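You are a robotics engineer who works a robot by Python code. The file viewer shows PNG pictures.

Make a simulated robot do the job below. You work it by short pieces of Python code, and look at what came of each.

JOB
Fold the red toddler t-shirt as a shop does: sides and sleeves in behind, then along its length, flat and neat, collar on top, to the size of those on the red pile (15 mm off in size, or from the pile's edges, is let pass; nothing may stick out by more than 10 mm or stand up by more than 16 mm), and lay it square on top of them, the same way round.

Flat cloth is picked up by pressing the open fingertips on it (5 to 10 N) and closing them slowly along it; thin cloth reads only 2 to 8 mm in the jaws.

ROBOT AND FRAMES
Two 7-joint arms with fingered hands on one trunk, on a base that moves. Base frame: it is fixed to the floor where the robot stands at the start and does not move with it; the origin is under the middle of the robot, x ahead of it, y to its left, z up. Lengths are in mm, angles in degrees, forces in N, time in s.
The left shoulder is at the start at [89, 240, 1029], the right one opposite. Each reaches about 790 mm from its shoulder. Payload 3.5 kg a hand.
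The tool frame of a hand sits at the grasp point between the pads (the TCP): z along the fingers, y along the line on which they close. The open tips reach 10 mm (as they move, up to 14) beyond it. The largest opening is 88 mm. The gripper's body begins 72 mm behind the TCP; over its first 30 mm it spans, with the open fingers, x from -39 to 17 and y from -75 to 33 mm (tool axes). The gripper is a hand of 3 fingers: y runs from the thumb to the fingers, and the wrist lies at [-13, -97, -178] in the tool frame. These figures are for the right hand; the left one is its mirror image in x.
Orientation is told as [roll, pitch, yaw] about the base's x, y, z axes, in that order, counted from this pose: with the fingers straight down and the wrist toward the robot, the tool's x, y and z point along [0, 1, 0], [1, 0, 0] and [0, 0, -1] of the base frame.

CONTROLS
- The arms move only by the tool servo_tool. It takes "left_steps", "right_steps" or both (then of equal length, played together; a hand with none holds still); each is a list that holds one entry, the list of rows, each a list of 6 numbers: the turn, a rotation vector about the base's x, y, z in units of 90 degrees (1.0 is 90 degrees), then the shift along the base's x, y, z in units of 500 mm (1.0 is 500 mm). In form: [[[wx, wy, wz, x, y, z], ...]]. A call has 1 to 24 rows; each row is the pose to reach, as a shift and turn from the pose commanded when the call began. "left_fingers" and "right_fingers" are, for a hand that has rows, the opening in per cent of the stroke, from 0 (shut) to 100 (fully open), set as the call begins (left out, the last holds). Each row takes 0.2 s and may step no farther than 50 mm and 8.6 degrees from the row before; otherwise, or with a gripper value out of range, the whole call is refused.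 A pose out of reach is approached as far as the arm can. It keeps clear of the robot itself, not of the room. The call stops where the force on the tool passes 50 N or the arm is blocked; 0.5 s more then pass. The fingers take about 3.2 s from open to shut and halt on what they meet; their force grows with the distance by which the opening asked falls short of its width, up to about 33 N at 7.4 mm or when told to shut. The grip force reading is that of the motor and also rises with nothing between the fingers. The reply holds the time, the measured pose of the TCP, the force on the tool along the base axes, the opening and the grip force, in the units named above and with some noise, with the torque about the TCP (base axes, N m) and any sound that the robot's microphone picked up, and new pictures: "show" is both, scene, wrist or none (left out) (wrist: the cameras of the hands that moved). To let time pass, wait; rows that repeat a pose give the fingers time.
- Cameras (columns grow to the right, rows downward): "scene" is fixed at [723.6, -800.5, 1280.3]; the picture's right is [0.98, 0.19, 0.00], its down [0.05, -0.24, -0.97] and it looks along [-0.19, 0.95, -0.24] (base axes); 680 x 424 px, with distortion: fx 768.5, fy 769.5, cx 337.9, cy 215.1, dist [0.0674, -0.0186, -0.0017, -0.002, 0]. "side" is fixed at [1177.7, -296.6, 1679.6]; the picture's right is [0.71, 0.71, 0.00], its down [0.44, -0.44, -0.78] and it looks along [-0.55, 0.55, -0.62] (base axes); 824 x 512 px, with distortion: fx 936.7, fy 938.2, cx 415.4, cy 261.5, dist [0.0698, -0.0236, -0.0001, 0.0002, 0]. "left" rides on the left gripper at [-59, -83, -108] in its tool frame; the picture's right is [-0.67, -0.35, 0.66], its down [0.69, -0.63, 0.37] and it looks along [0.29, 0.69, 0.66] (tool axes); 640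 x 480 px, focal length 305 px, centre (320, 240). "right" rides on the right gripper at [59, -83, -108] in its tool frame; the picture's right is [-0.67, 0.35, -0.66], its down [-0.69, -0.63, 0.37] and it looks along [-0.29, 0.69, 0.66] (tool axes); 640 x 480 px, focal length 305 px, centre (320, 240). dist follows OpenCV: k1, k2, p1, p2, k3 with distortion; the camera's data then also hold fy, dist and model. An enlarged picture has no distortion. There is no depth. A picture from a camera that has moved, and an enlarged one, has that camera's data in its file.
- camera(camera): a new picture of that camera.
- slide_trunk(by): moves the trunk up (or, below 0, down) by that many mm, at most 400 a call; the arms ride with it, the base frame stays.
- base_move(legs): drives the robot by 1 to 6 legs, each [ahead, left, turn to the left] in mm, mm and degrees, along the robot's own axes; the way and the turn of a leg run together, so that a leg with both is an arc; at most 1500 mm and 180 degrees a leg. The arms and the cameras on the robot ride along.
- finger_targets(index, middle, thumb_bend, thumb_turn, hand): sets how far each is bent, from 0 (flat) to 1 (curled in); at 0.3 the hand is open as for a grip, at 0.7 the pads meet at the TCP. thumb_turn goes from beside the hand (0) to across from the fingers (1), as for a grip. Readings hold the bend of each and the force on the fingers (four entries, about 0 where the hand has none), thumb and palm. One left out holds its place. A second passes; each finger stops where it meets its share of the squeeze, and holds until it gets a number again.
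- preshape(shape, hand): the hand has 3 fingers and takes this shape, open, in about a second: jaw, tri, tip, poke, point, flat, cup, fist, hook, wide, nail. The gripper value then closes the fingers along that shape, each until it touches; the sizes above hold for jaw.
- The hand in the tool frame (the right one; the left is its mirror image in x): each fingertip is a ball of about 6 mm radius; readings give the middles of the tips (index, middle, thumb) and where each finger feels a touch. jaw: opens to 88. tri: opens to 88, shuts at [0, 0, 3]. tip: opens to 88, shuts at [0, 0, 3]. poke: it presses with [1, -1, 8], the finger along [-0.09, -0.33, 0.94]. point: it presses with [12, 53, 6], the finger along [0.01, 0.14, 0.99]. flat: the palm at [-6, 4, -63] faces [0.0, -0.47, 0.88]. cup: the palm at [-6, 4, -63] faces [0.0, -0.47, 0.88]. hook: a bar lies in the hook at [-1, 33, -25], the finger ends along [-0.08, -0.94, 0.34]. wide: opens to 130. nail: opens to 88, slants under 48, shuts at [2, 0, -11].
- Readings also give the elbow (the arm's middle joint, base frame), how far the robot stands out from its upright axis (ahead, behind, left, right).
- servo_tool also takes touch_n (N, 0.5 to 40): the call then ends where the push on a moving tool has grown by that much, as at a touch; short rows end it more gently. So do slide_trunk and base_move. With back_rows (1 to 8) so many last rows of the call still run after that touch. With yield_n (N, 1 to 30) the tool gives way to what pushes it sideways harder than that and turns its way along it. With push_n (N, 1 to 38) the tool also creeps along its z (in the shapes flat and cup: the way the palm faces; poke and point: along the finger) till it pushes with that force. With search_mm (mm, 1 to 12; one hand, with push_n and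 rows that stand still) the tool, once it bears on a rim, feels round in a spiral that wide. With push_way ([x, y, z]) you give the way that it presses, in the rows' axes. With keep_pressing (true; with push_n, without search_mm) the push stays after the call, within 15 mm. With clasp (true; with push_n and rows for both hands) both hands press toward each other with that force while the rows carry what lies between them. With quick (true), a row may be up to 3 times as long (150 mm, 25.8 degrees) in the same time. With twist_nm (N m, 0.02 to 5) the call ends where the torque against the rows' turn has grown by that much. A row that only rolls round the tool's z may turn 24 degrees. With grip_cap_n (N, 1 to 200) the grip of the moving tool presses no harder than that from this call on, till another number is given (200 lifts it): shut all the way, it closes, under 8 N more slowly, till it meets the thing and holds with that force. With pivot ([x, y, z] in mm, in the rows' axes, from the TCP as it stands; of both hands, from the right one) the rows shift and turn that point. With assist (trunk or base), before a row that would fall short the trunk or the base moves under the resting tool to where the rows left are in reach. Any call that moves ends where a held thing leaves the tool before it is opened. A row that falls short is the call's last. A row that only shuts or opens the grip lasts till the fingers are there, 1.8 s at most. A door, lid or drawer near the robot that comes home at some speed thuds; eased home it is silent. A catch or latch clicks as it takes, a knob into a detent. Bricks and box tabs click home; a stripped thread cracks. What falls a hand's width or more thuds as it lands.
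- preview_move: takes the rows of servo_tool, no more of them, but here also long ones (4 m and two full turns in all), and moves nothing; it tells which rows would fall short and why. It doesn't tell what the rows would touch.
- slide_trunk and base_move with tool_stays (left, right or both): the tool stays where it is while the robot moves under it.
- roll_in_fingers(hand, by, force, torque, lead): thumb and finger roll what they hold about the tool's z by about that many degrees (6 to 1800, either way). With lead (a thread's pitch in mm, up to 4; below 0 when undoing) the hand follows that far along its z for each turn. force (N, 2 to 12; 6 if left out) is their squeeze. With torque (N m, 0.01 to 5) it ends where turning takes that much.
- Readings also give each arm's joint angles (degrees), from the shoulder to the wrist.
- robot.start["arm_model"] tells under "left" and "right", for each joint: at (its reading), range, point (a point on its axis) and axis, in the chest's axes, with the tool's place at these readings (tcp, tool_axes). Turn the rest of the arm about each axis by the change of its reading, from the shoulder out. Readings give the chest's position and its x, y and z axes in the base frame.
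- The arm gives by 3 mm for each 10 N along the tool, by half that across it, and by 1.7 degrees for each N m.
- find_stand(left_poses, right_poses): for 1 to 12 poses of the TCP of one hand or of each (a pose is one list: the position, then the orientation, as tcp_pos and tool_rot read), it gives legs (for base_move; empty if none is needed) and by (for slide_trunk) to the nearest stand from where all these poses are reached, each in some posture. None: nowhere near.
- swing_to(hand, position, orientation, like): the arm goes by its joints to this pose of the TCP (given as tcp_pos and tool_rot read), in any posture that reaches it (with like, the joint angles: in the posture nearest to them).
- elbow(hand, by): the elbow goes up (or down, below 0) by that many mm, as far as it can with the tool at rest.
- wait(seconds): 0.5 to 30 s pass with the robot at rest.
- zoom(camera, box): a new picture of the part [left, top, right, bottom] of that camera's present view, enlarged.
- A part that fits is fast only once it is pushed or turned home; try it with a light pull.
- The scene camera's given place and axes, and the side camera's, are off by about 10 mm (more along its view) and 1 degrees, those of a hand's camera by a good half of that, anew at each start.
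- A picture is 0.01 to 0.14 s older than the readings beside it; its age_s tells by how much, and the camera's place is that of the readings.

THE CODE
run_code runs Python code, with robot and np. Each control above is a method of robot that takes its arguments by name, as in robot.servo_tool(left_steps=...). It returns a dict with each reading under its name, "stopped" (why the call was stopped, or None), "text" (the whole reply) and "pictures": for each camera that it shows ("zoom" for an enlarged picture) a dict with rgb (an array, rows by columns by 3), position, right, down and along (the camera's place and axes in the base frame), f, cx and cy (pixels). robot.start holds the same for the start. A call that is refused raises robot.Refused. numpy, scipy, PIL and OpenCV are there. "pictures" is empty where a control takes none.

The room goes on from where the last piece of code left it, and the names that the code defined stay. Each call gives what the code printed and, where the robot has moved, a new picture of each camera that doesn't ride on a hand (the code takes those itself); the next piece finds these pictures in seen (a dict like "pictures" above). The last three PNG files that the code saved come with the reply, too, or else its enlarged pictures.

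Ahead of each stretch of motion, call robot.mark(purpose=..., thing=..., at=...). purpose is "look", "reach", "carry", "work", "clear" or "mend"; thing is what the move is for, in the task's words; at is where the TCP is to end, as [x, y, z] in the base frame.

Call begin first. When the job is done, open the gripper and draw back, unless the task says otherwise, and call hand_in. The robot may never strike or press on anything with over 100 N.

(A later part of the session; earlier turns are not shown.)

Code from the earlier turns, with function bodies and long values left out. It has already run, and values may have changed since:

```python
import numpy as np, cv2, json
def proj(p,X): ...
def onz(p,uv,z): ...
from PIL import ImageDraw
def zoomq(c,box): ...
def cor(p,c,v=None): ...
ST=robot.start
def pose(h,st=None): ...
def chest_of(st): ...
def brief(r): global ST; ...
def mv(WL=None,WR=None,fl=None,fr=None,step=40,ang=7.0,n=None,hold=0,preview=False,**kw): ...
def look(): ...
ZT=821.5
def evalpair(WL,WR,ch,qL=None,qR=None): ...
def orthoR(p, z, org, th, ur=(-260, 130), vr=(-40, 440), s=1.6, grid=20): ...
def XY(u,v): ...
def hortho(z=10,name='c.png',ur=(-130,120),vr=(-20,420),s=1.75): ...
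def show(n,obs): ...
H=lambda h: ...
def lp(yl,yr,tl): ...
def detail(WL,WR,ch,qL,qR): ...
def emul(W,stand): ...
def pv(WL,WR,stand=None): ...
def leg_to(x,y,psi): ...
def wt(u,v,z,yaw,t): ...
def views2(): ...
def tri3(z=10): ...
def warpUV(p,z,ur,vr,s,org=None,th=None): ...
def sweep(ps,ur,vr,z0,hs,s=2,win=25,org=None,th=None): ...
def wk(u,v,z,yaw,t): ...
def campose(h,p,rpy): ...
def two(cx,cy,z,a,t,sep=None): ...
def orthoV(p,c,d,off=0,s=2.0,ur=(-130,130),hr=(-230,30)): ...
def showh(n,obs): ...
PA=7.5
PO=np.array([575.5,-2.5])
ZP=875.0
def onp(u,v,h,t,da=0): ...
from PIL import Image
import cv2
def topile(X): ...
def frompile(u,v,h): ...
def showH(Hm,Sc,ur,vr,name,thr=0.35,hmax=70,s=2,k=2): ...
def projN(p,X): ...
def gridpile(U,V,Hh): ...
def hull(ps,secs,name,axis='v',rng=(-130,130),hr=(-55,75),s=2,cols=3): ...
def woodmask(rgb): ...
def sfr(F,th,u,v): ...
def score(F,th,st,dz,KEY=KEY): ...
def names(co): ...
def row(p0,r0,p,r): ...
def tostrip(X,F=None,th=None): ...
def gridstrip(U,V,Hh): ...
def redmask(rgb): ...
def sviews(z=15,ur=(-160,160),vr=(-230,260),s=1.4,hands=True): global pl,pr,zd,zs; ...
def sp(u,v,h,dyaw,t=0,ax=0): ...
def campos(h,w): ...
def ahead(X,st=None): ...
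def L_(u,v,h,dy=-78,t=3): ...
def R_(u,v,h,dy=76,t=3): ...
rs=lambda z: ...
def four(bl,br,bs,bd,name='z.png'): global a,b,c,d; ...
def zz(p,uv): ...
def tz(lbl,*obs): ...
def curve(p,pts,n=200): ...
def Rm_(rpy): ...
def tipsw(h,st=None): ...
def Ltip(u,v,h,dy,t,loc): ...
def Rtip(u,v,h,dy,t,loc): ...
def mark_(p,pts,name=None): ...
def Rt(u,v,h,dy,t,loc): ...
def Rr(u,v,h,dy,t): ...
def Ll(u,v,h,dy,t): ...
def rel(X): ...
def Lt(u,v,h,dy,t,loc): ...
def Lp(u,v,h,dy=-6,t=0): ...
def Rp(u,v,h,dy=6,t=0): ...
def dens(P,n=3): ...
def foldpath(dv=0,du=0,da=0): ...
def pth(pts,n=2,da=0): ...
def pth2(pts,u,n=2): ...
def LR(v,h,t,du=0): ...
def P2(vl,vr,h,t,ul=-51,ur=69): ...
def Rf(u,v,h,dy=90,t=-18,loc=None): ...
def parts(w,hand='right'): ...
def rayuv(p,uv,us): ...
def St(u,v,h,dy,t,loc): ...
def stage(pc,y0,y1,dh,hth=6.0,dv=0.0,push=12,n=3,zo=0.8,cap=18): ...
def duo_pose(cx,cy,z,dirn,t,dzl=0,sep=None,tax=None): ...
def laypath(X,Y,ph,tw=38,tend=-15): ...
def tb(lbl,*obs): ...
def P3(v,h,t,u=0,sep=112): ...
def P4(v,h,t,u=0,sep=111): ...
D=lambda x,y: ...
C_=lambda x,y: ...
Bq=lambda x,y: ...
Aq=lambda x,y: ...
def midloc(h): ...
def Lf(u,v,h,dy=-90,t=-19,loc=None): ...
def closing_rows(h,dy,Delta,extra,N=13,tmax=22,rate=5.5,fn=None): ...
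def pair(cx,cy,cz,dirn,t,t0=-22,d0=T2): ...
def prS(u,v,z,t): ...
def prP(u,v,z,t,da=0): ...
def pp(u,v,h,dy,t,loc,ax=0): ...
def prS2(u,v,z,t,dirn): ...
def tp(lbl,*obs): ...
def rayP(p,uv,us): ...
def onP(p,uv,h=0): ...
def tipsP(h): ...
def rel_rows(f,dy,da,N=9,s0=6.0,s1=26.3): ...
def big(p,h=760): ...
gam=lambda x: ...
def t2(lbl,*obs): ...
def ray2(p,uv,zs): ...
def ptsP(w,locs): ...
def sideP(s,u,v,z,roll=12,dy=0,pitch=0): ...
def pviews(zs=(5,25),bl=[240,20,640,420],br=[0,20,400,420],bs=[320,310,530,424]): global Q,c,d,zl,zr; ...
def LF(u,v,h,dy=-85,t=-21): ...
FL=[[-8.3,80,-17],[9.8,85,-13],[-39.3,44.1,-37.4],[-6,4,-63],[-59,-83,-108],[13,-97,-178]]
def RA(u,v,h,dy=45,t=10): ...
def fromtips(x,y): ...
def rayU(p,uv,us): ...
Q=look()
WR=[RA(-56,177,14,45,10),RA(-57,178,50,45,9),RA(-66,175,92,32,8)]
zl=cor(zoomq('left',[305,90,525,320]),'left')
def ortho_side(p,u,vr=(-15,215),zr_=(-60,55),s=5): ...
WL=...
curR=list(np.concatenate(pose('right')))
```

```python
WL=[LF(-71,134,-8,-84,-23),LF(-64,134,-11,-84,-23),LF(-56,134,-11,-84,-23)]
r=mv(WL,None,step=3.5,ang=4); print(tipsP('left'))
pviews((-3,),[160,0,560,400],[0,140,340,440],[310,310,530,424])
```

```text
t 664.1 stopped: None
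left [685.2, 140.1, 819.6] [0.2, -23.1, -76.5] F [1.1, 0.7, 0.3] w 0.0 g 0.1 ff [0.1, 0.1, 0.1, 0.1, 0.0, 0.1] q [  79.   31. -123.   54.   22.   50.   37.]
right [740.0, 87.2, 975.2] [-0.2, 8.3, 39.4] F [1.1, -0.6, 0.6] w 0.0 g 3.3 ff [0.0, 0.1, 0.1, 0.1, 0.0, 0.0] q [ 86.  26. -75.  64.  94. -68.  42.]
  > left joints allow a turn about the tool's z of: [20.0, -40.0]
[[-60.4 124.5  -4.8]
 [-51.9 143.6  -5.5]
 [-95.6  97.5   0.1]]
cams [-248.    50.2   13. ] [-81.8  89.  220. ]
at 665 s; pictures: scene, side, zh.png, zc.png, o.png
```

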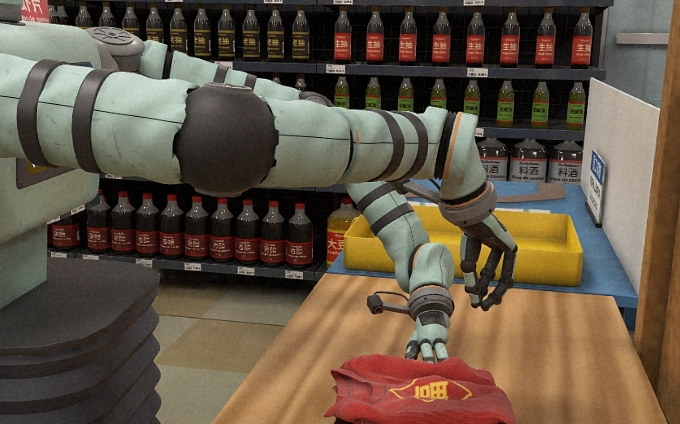

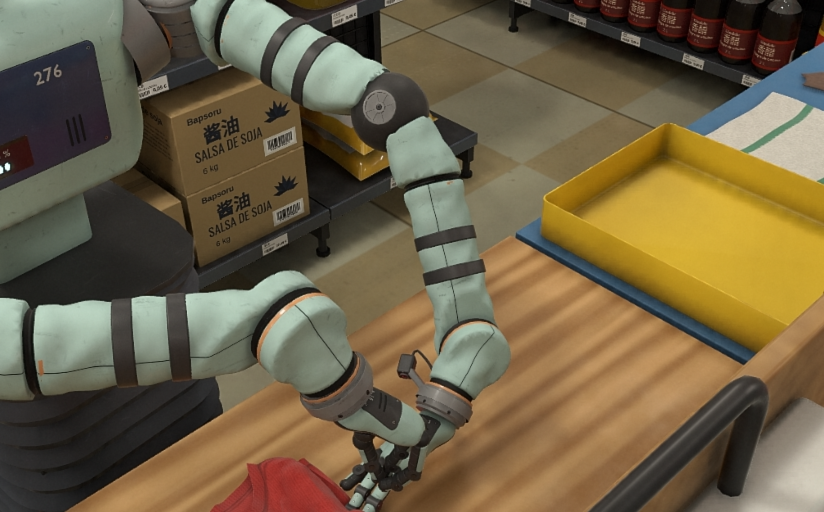

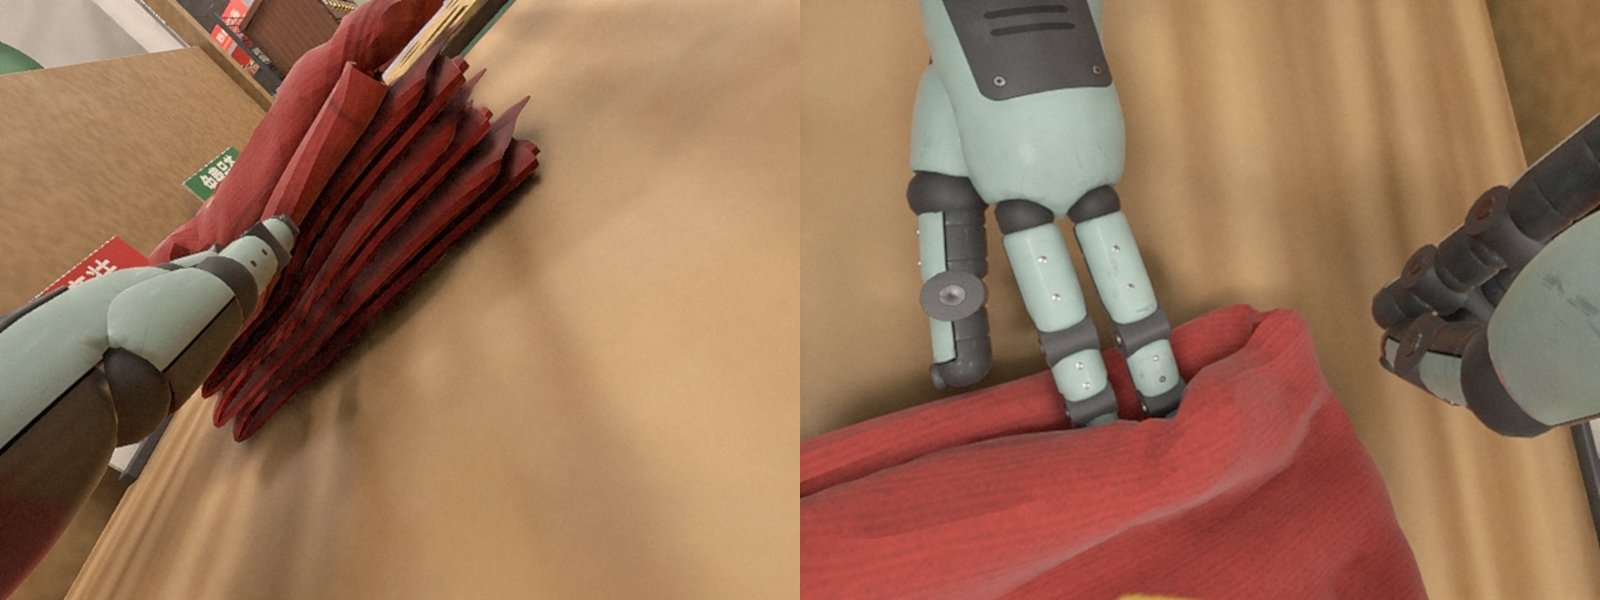

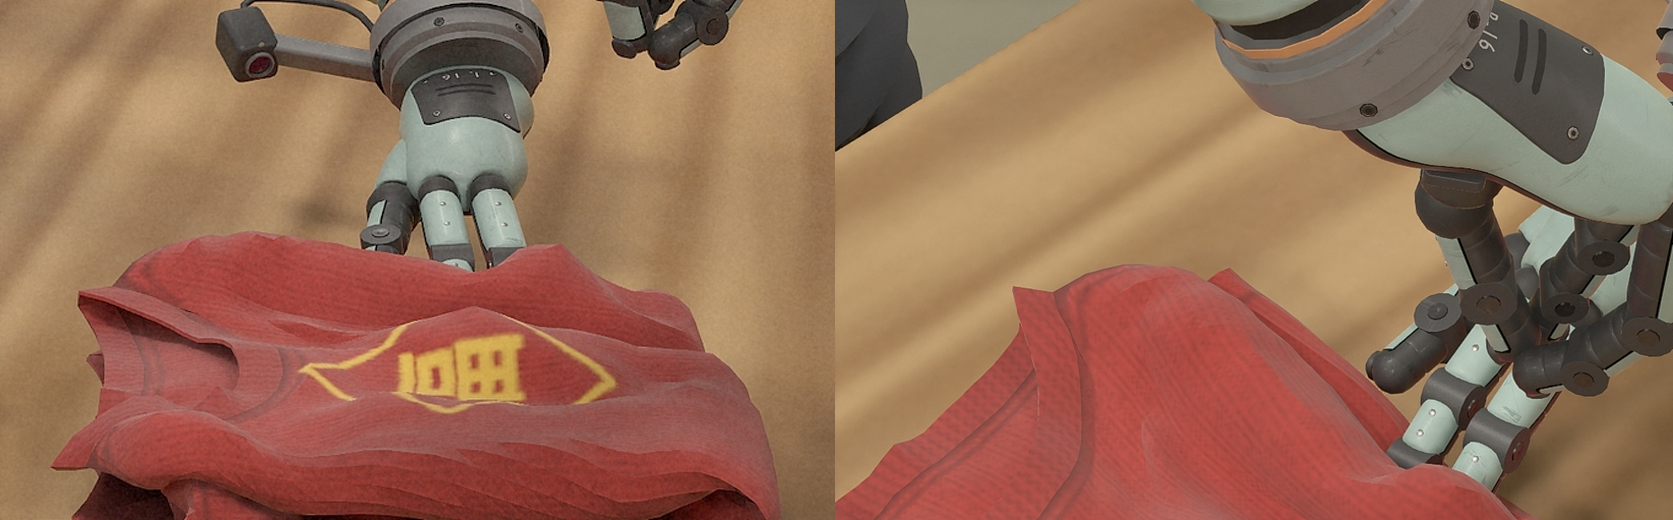

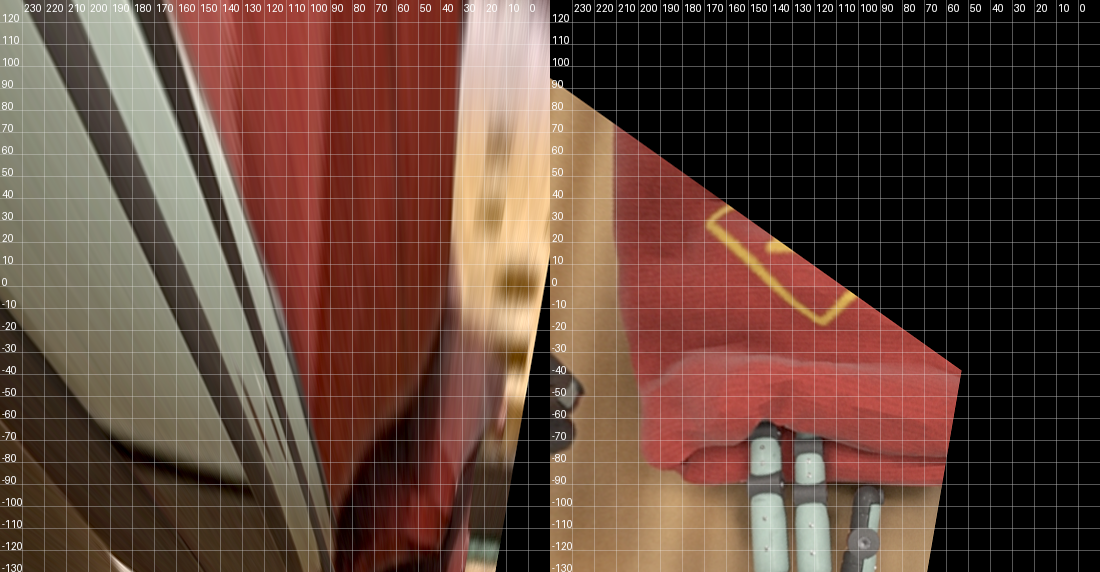

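```python
WL=[LF(-54,134,-4,-84,-23),LF(-62,134,4,-84,-23),LF(-88,133,14,-84,-23),LF(-122,128,34,-82,-22)]
robot.mark(purpose="clear",thing="red toddler t-shirt: fingertips out of its left side",at=[float(x) for x in np.round(WL[-1][:3])])
r=mv(WL,None,step=7,ang=4); print(tipsP('left'))
pviews((3,25),[260,40,560,320],[0,140,340,440],[310,310,530,424])
Image.fromarray(ortho_side(zl,-85)).save('zs.png')
```

```text
t 669.0 stopped: None
left [667.7, 204.3, 865.0] [-0.1, -22.1, -74.4] F [-0.2, -1.9, -0.2] w 0.0 g 0.1 ff [0.0, 0.0, 0.0, 0.1, 0.1, 0.0] q [  86.   45. -126.   70.   22.   48.   35.]
right [740.0, 87.5, 975.1] [-0.2, 8.3, 39.4] F [1.3, -0.4, 0.7] w 0.0 g 2.4 ff [0.0, 0.0, 0.0, 0.0, 0.0, 0.0] q [ 86.  25. -75.  64.  94. -68.  42.]
  > left joints allow a turn about the tool's z of: [70.0, -40.0]
[[-125.4  118.2   39.5]
 [-117.6  137.5   38.5]
 [-159.6   90.    45.2]]
cams [-310.    37.6   60.9] [-82.   89.  219.9]
at 669 s; pictures: scene, side, zc.png, o.png, zs.png
```

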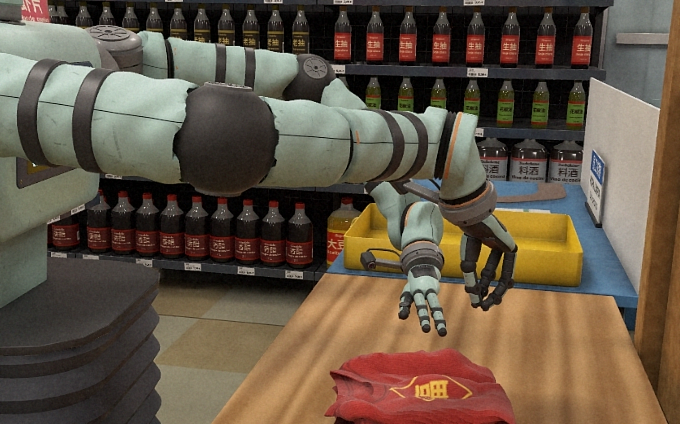

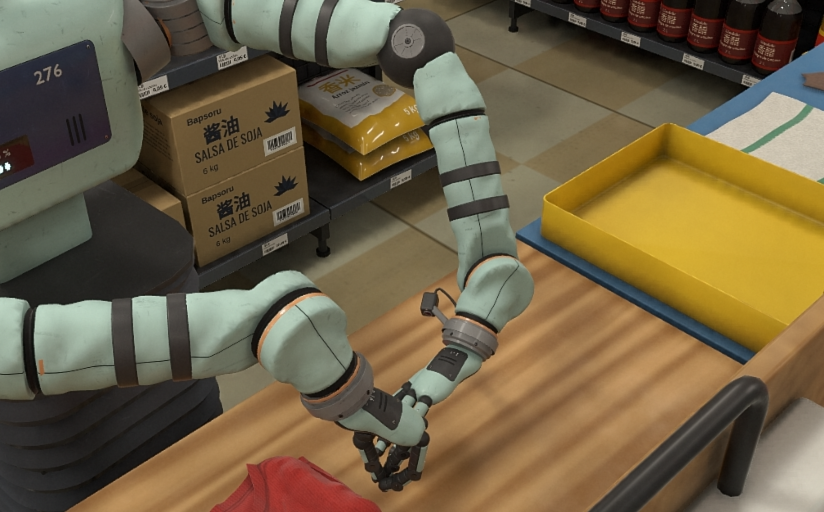

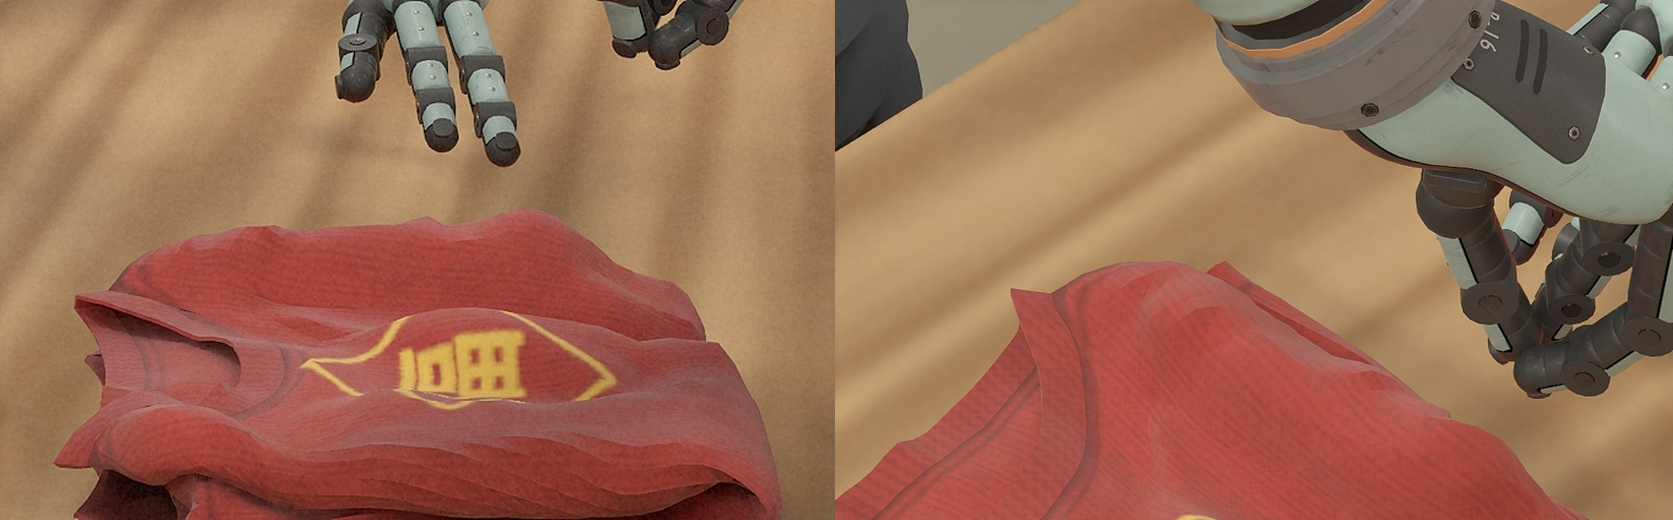

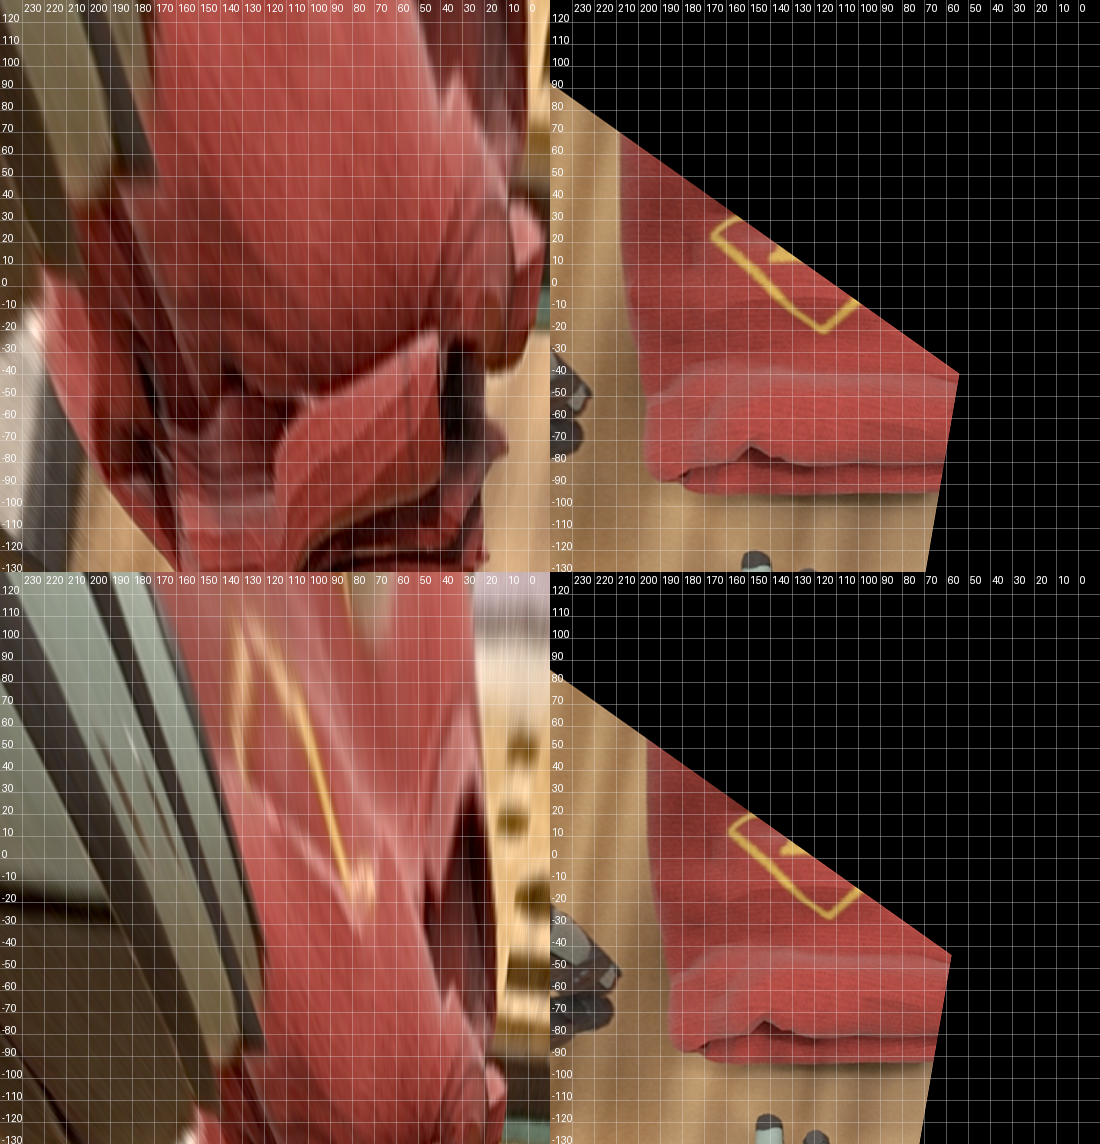

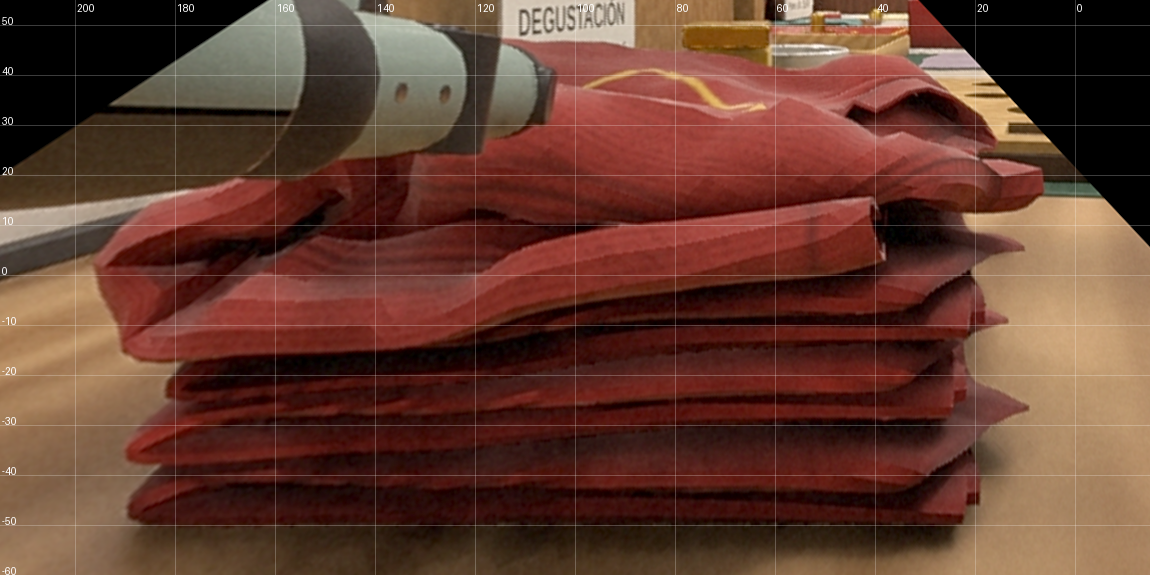

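```python
pl_=Q['left']; pr_=Q['right']
Image.fromarray(np.hstack([gam(pl_['rgb']),gam(pr_['rgb'])])).save('hands.png')
zl=cor(zoomq('left',[280,0,520,180]),'left'); Image.fromarray(gam(big(zl,760))).save('zl.png')
print([k for k in robot.start['pictures']])
s0={k:cor(v,k) for k,v in robot.start['pictures'].items()}
Image.fromarray(np.hstack([gam(s0['left']['rgb']),gam(s0['right']['rgb'])])).save('s0.png')
print(topile(s0['right']['position']),topile(s0['left']['position']))
```

```text
['scene', 'right', 'left', 'side']
[ -92.1 -242.5  281.6] [-386.2 -238.3  303.1]
at 669 s; pictures: hands.png, zl.png, s0.png
```

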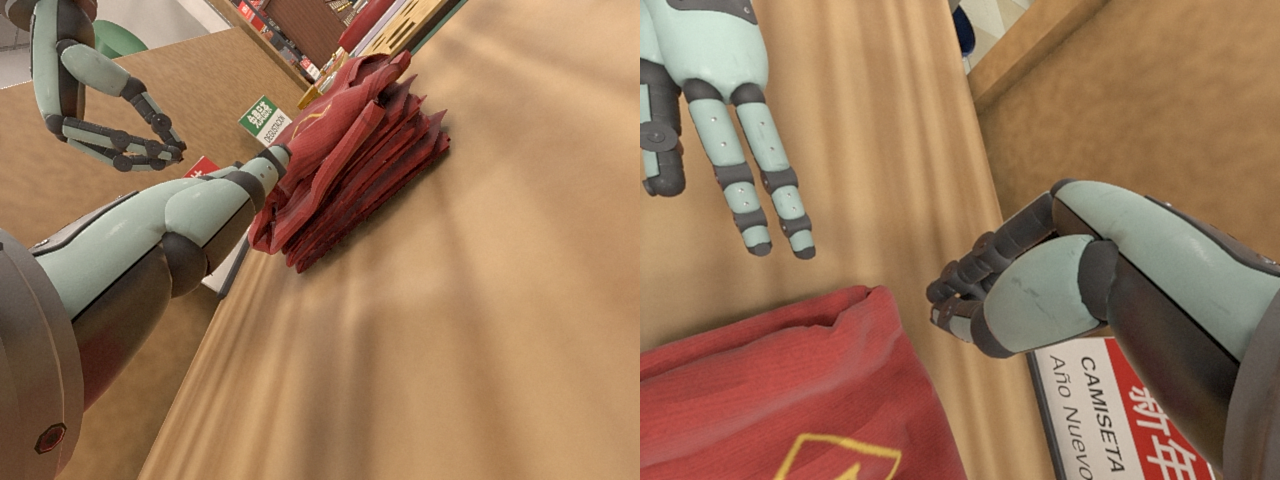

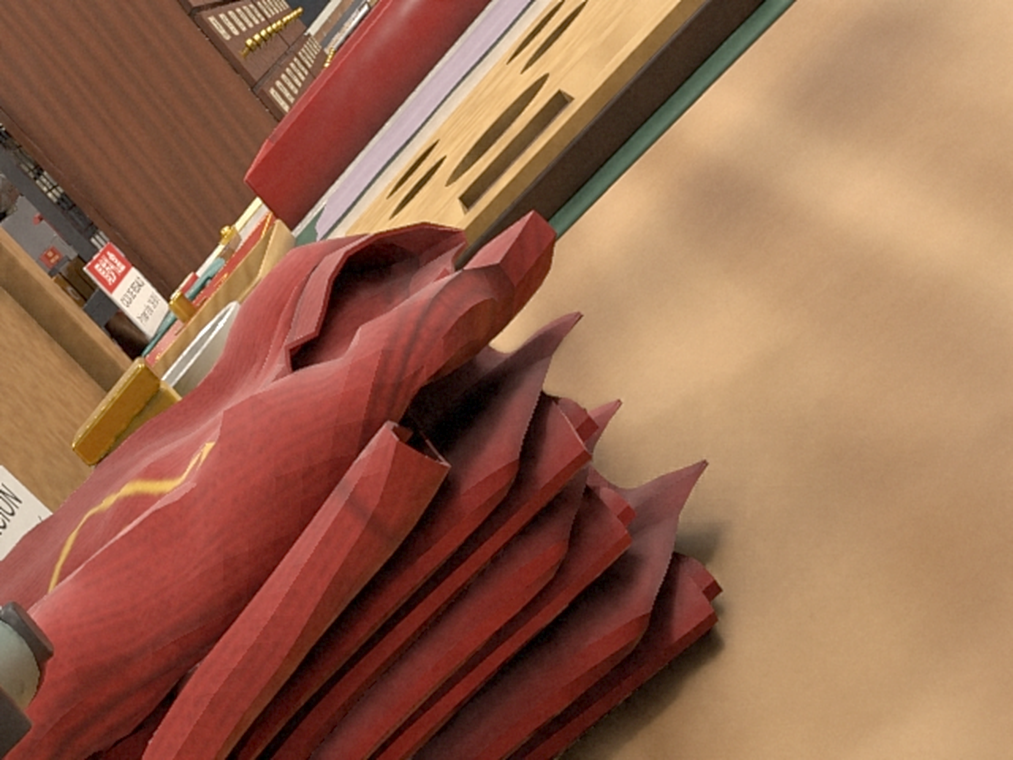

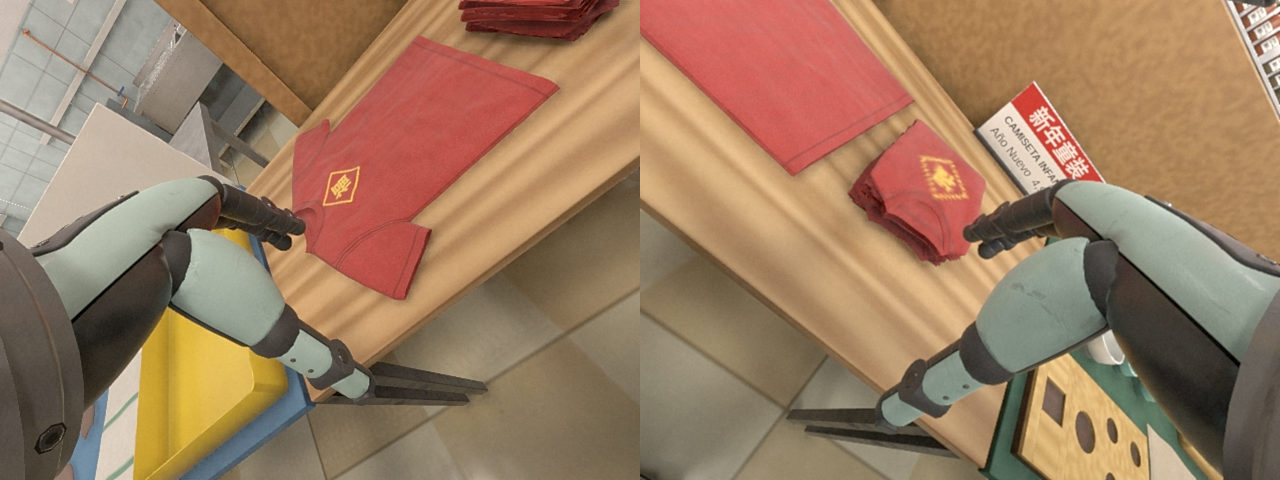

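```python
def cam_at(p,h,pos,rot):
    p0,o0=pose(h); A=Rm_(np.array(rot,float))@Rm_(o0).T; q=dict(p)
    q['position']=np.array(pos)+A@(np.array(p['position'])-p0)
    for k in ('right','down','along'): q[k]=A@np.array(p[k])
    return q
old=cam_at(pl_,'left',[679.2,139.0,959.2],[0.1,-9.7,-52.4]); print(topile(old['position']))
for nm,uv in [('mat a',(322,130)),('mat b',(530,2)),('tin base near',(398,62)),('tin base right',(428,42)),('plate',(365,62)),('tray',(470,20))]:
    X=onz(old,uv,ZT+3); print(nm,np.round(X),topile(X))
for nm,uv in [('mat corner',(338,470)),('tray corner',(375,452)),('tray c2',(400,360))]:
    X=onz(s0['right'],uv,ZT+(3 if 'mat' in nm else 20)); print(nm,np.round(X),topile(X))
lFR=np.array([0,85.3,-18.2])
def RF(u,v,h,dy=80,t=-21): return pp(u,v,h,dy,t,lFR,dy)
FR=[[10,81.4,-19.9],[-9.9,89.2,-16.5],[35,46.5,-39.6],[6,4,-63],[59,-83,-108],[-13,-97,-178]]
for dy in (60,70,80):
    WR=[RF(125,135,50,dy,-19),RF(105,138,12,dy,-21),RF(58,140,0,dy,-21)]
    print(dy,evalpair([list(np.concatenate(pose('left')))]*3,WR,chest_of(ST),ST['left_joint angles'],ST['right_joint angles'])); print(ptsP(WR[1],FR).tolist(), ptsP(WR[2],FR)[4:].tolist())
```

```text
[-189.    11.3  180.6]
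mat a [ 948. -275.  824.] [318.4 333.9 -50.5]
mat b [ 595. -260.  824.] [258.1 -14.1 -50.5]
tin base near [ 780. -331.  824.] [352.2 160.  -50.5]
tin base right [ 726. -328.  824.] [342.2 106.5 -50.5]
plate [ 869. -420.  824.] [451.8 236.6 -50.5]
tray [ 662. -309.  824.] [315.2  46.1 -50.5]
mat corner [ 417. -255.  824.] [ 229.4 -190.1  -50.5]
tray corner [ 455. -292.  842.] [ 271.7 -157.3  -33.5]
tray c2 [ 598. -307.  842.] [304.5 -17.5 -33.5]
60 (0, 27, 255)
[[103.7, 127.2, 18.2], [106.3, 148.7, 17.8], [125.5, 85.7, 24.1], [181.6, 86.8, 30.7], [239.4, -7.7, 41.5], [308.5, 35.5, 101.9]] [[192.4, -5.7, 29.5], [261.5, 37.5, 89.9]]
70 (0, 25, 259)
[[105.6, 127.1, 18.2], [104.4, 148.8, 17.8], [134.3, 90.1, 24.1], [189.4, 100.9, 30.7], [262.7, 17.8, 41.5], [323.2, 72.4, 101.9]] [[215.7, 19.8, 29.5], [276.2, 74.4, 89.9]]
80 (0, 22, 262)
[[107.4, 127.4, 18.2], [102.5, 148.5, 17.8], [142.1, 95.9, 24.1], [194.5, 116.1, 30.7], [281.2, 47.0, 41.5], [331.3, 111.3, 101.9]] [[234.2, 49.0, 29.5], [284.3, 113.3, 89.9]]
at 669 s; pictures: none, as the robot has not moved
```

```python
robot.mark(purpose="reach",thing="red toddler t-shirt: its right side fold, to tuck it in",at=[float(x) for x in np.round(RF(108,138,14,76)[:3])])
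WR=[RA(108,150,85,32,4)]
r=mv(None,WR,step=30,ang=5)
pr_=cor(robot.camera(camera='right')['pictures']['right'],'right'); print(topile(pr_['position']))
top_r=pr_
Image.fromarray(np.hstack([gam(np.array(orthoR(pr_,ZP+z,np.array(PO[:2],float),PA,(-40,130),(-10,240),3,10))) for z in (5,22)])).save('o.png')
r=robot.preshape(shape='flat',hand='right'); brief(r)
r=mv(None,[RF(128,135,48,76,-20)],step=24,ang=5.5); print(tipsP('right'),ST['right_fingertips'])
zr=cor(zoomq('right',[80,40,380,320]),'right'); print(topile(zr['position']))
Image.fromarray(gam(big(zr,760))).save('zr.png'); Image.fromarray(ortho_side(zr,90)).save('zs.png')
```

```text
t 671.4 stopped: None
left [667.8, 203.4, 865.1] [-0.1, -22.1, -74.5] F [-0.4, -1.7, -0.6] w 0.0 g 0.1 ff [0.1, 0.0, 0.0, 0.0, 0.0, 0.1] q [  86.   45. -126.   70.   22.   48.   35.]
right [737.5, -88.6, 968.4] [0.0, 3.9, 39.5] F [-0.4, 0.9, -0.2] w 0.0 g 3.4 ff [0.0, 0.1, 0.1, 0.0, 0.1, 0.0] q [ 74.  54. -71.  86.  93. -59.  31.]
  > right joints allow a turn about the tool's z of: [140.0, -70.0]
[ 97.4  56.1 208.1]
t 672.3 stopped: None
left [667.8, 203.5, 865.1] [-0.1, -22.1, -74.4] F [-0.4, -1.7, -0.7] w 0.0 g 0.0 ff [0.0, 0.0, 0.0, 0.0, 0.1, 0.1] q [  86.   45. -126.   70.   22.   48.   35.]
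right [737.5, -88.4, 968.4] [0.0, 3.9, 39.5] F [-0.2, 1.0, 0.0] w 80.6 g 0.1 ff [0.1, 0.0, 0.0, 0.1, 0.0, 0.1] q [ 74.  54. -71.  86.  93. -59.  31.]
t 675.0 stopped: None
left [667.9, 203.2, 865.1] [-0.1, -22.0, -74.4] F [-0.3, -1.7, -0.6] w 0.0 g 0.0 ff [0.0, 0.1, 0.0, 0.0, 0.0, 0.1] q [  86.   45. -126.   70.   22.   48.   35.]
right [717.6, -185.1, 882.6] [0.0, -20.2, 83.7] F [-1.2, 1.1, 1.5] w 80.6 g 0.0 ff [0.0, 0.1, 0.0, 0.2, 0.1, 0.0] q [ 49.  47. -42.  52. 148. -83. -67.]
  > right joints allow a turn about the tool's z of: [50.0, -20.0]
[[130.2 124.5  54. ]
 [125.9 144.6  53.4]
 [161.8  91.1  61.1]] [[9.3, 80.9, -19.7], [-9.2, 89.1, -16.0], [34.2, 47.1, -39.7]]
[296.7  34.3  82.2]
at 675 s; pictures: scene, side, o.png, zr.png, zs.png
```

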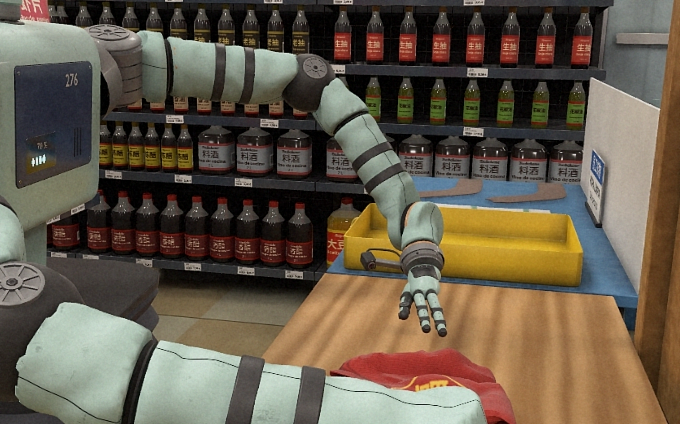

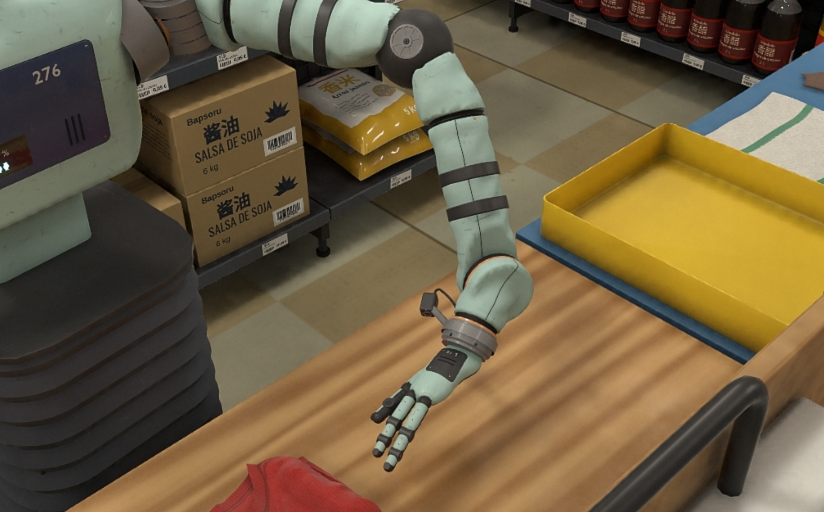

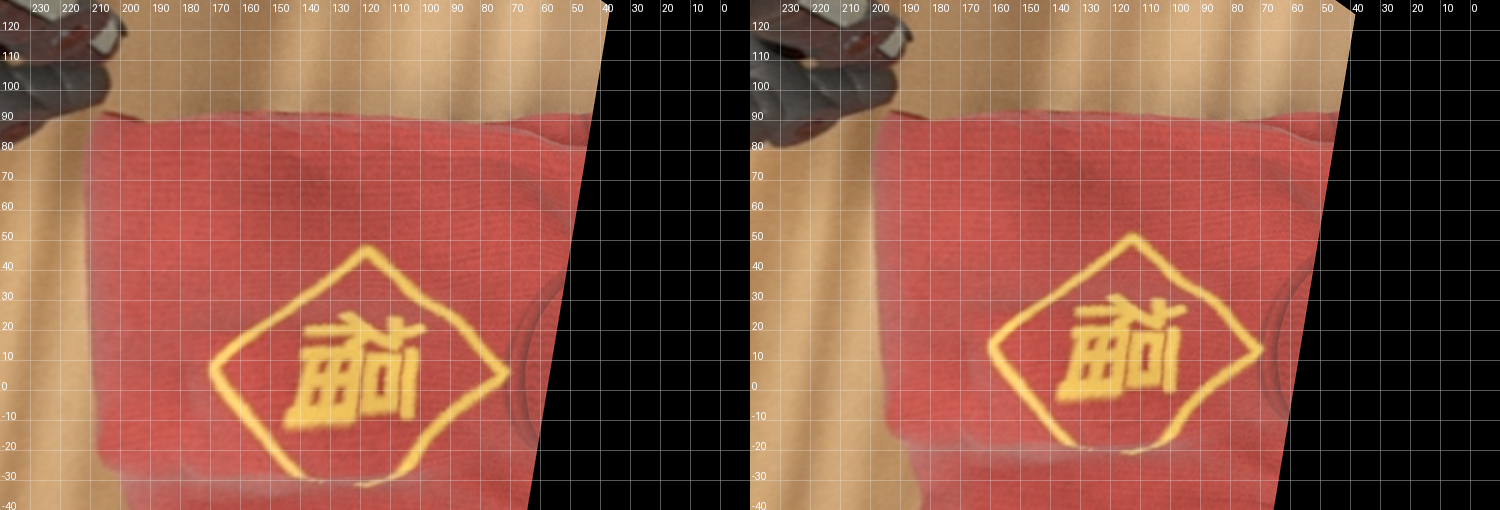

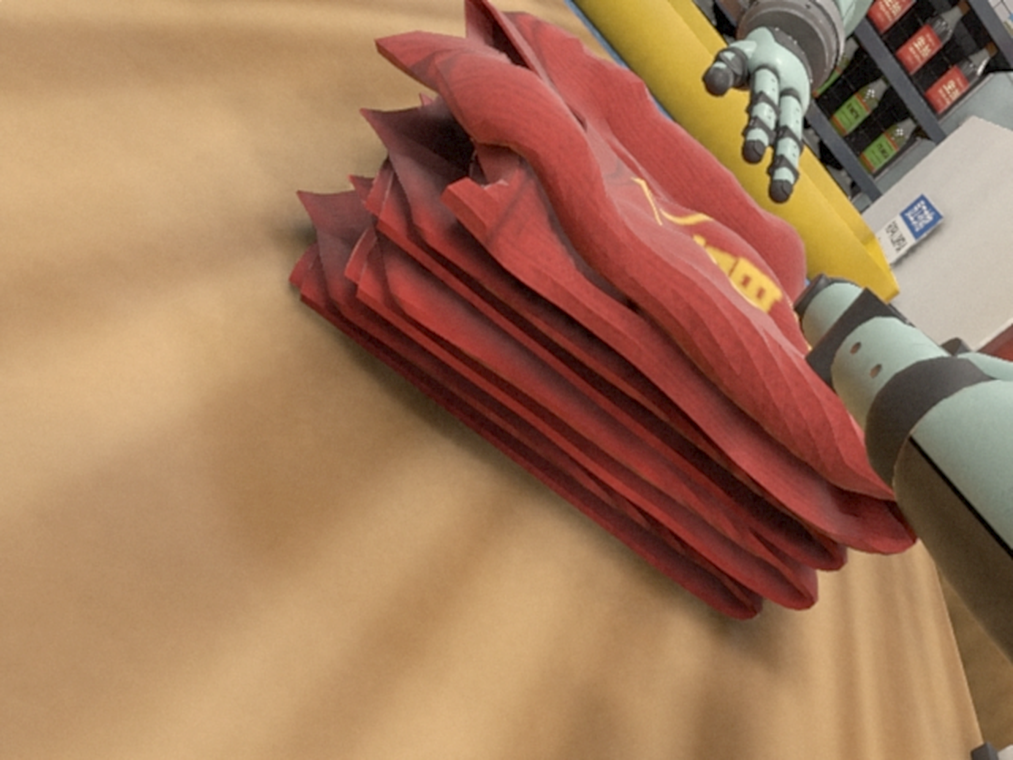

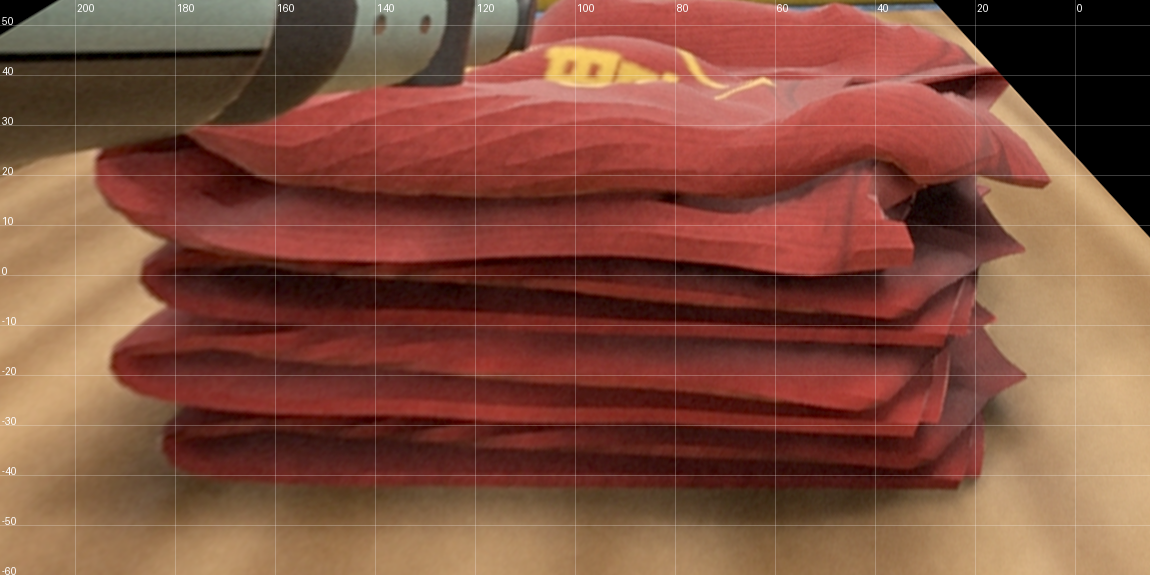

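```python
lFL=midloc('left'); lFR=midloc('right')
WL=[LF(-104,102,20,-84,-23),LF(-95,101,9,-84,-23),LF(-89,101,0,-84,-23),LF(-83,101,-6,-84,-23),LF(-74,101,-10,-84,-23),LF(-60,101,-10,-84,-23)]
WR=[RF(110,138,17,78,-22),RF(100,138,10,78,-23),RF(91,138,8.5,78,-23),RF(84,138,3,78,-23),RF(77,138,-3,78,-23),RF(66,138,-5,78,-23)]
print(evalpair(WL,WR,chest_of(ST),ST['left_joint angles'],ST['right_joint angles'])); print(ptsP(WR[-1],FR).tolist())
pv(WL,WR)
robot.mark(purpose="work",thing="red toddler t-shirt: tuck both side folds in",at=[float(x) for x in np.round(WR[-1][:3])])
r=mv(WL[:2],WR[:2],step=11,ang=4)
r=mv(WL[2:],WR[2:],step=3.5,ang=4); print(tipsP('left'),tipsP('right'))
Q=look(); four([160,0,560,400],[80,0,480,400],[310,290,530,424],[200,420,420,512])
```

```text
(0, 26, 208)
[[68.0, 127.4, 1.5], [63.8, 148.6, 1.4], [101.7, 94.7, 6.0], [155.0, 113.0, 10.9], [239.5, 40.9, 18.3], [293.8, 102.9, 77.3]]
['every row is in reach']
t 677.5 stopped: None
left [646.8, 176.2, 840.4] [0.3, -22.8, -76.6] F [1.2, -1.0, 0.8] w 0.0 g 0.0 ff [0.0, 0.0, 0.0, 0.0, 0.0, 0.0] q [  82.   44. -123.   72.   24.   44.   32.]
right [720.1, -154.6, 841.0] [0.2, -22.9, 85.5] F [0.8, 0.2, 2.5] w 80.6 g 0.1 ff [0.0, 0.0, 0.0, 0.1, 0.0, 0.0] q [ 48.  35. -31.  39. 140. -89. -71.]
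  > left joints allow a turn about the tool's z of: [250.0, -40.0]
  > right joints allow a turn about the tool's z of: [50.0, -10.0]
t 681.0 stopped: None
left [652.2, 139.5, 820.5] [-0.3, -22.9, -76.4] F [0.0, -0.1, 0.0] w 80.6 g 0.1 ff [0.0, 0.0, 0.0, 0.0, 0.0, 0.0] q [  80.   37. -121.   67.   25.   42.   34.]
right [716.0, -120.9, 826.9] [0.2, -22.9, 85.5] F [0.3, -0.6, 1.8] w 80.6 g 0.0 ff [0.1, 0.0, 0.0, 0.0, 0.0, 0.1] q [ 48.  32. -32.  41. 137. -84. -72.]
  > left joints allow a turn about the tool's z of: [60.0, -30.0]
  > right joints allow a turn about the tool's z of: [50.0, -10.0]
[[-64.6  92.4  -4.6]
 [-56.6 111.8  -3.9]
 [-99.2  65.1   1.2]] [[ 68.4 128.7   1.6]
 [ 62.6 147.7   2. ]
 [101.4  96.3   6.9]]
at 681 s; pictures: scene, side, tips.png, hands.png, z.png
```

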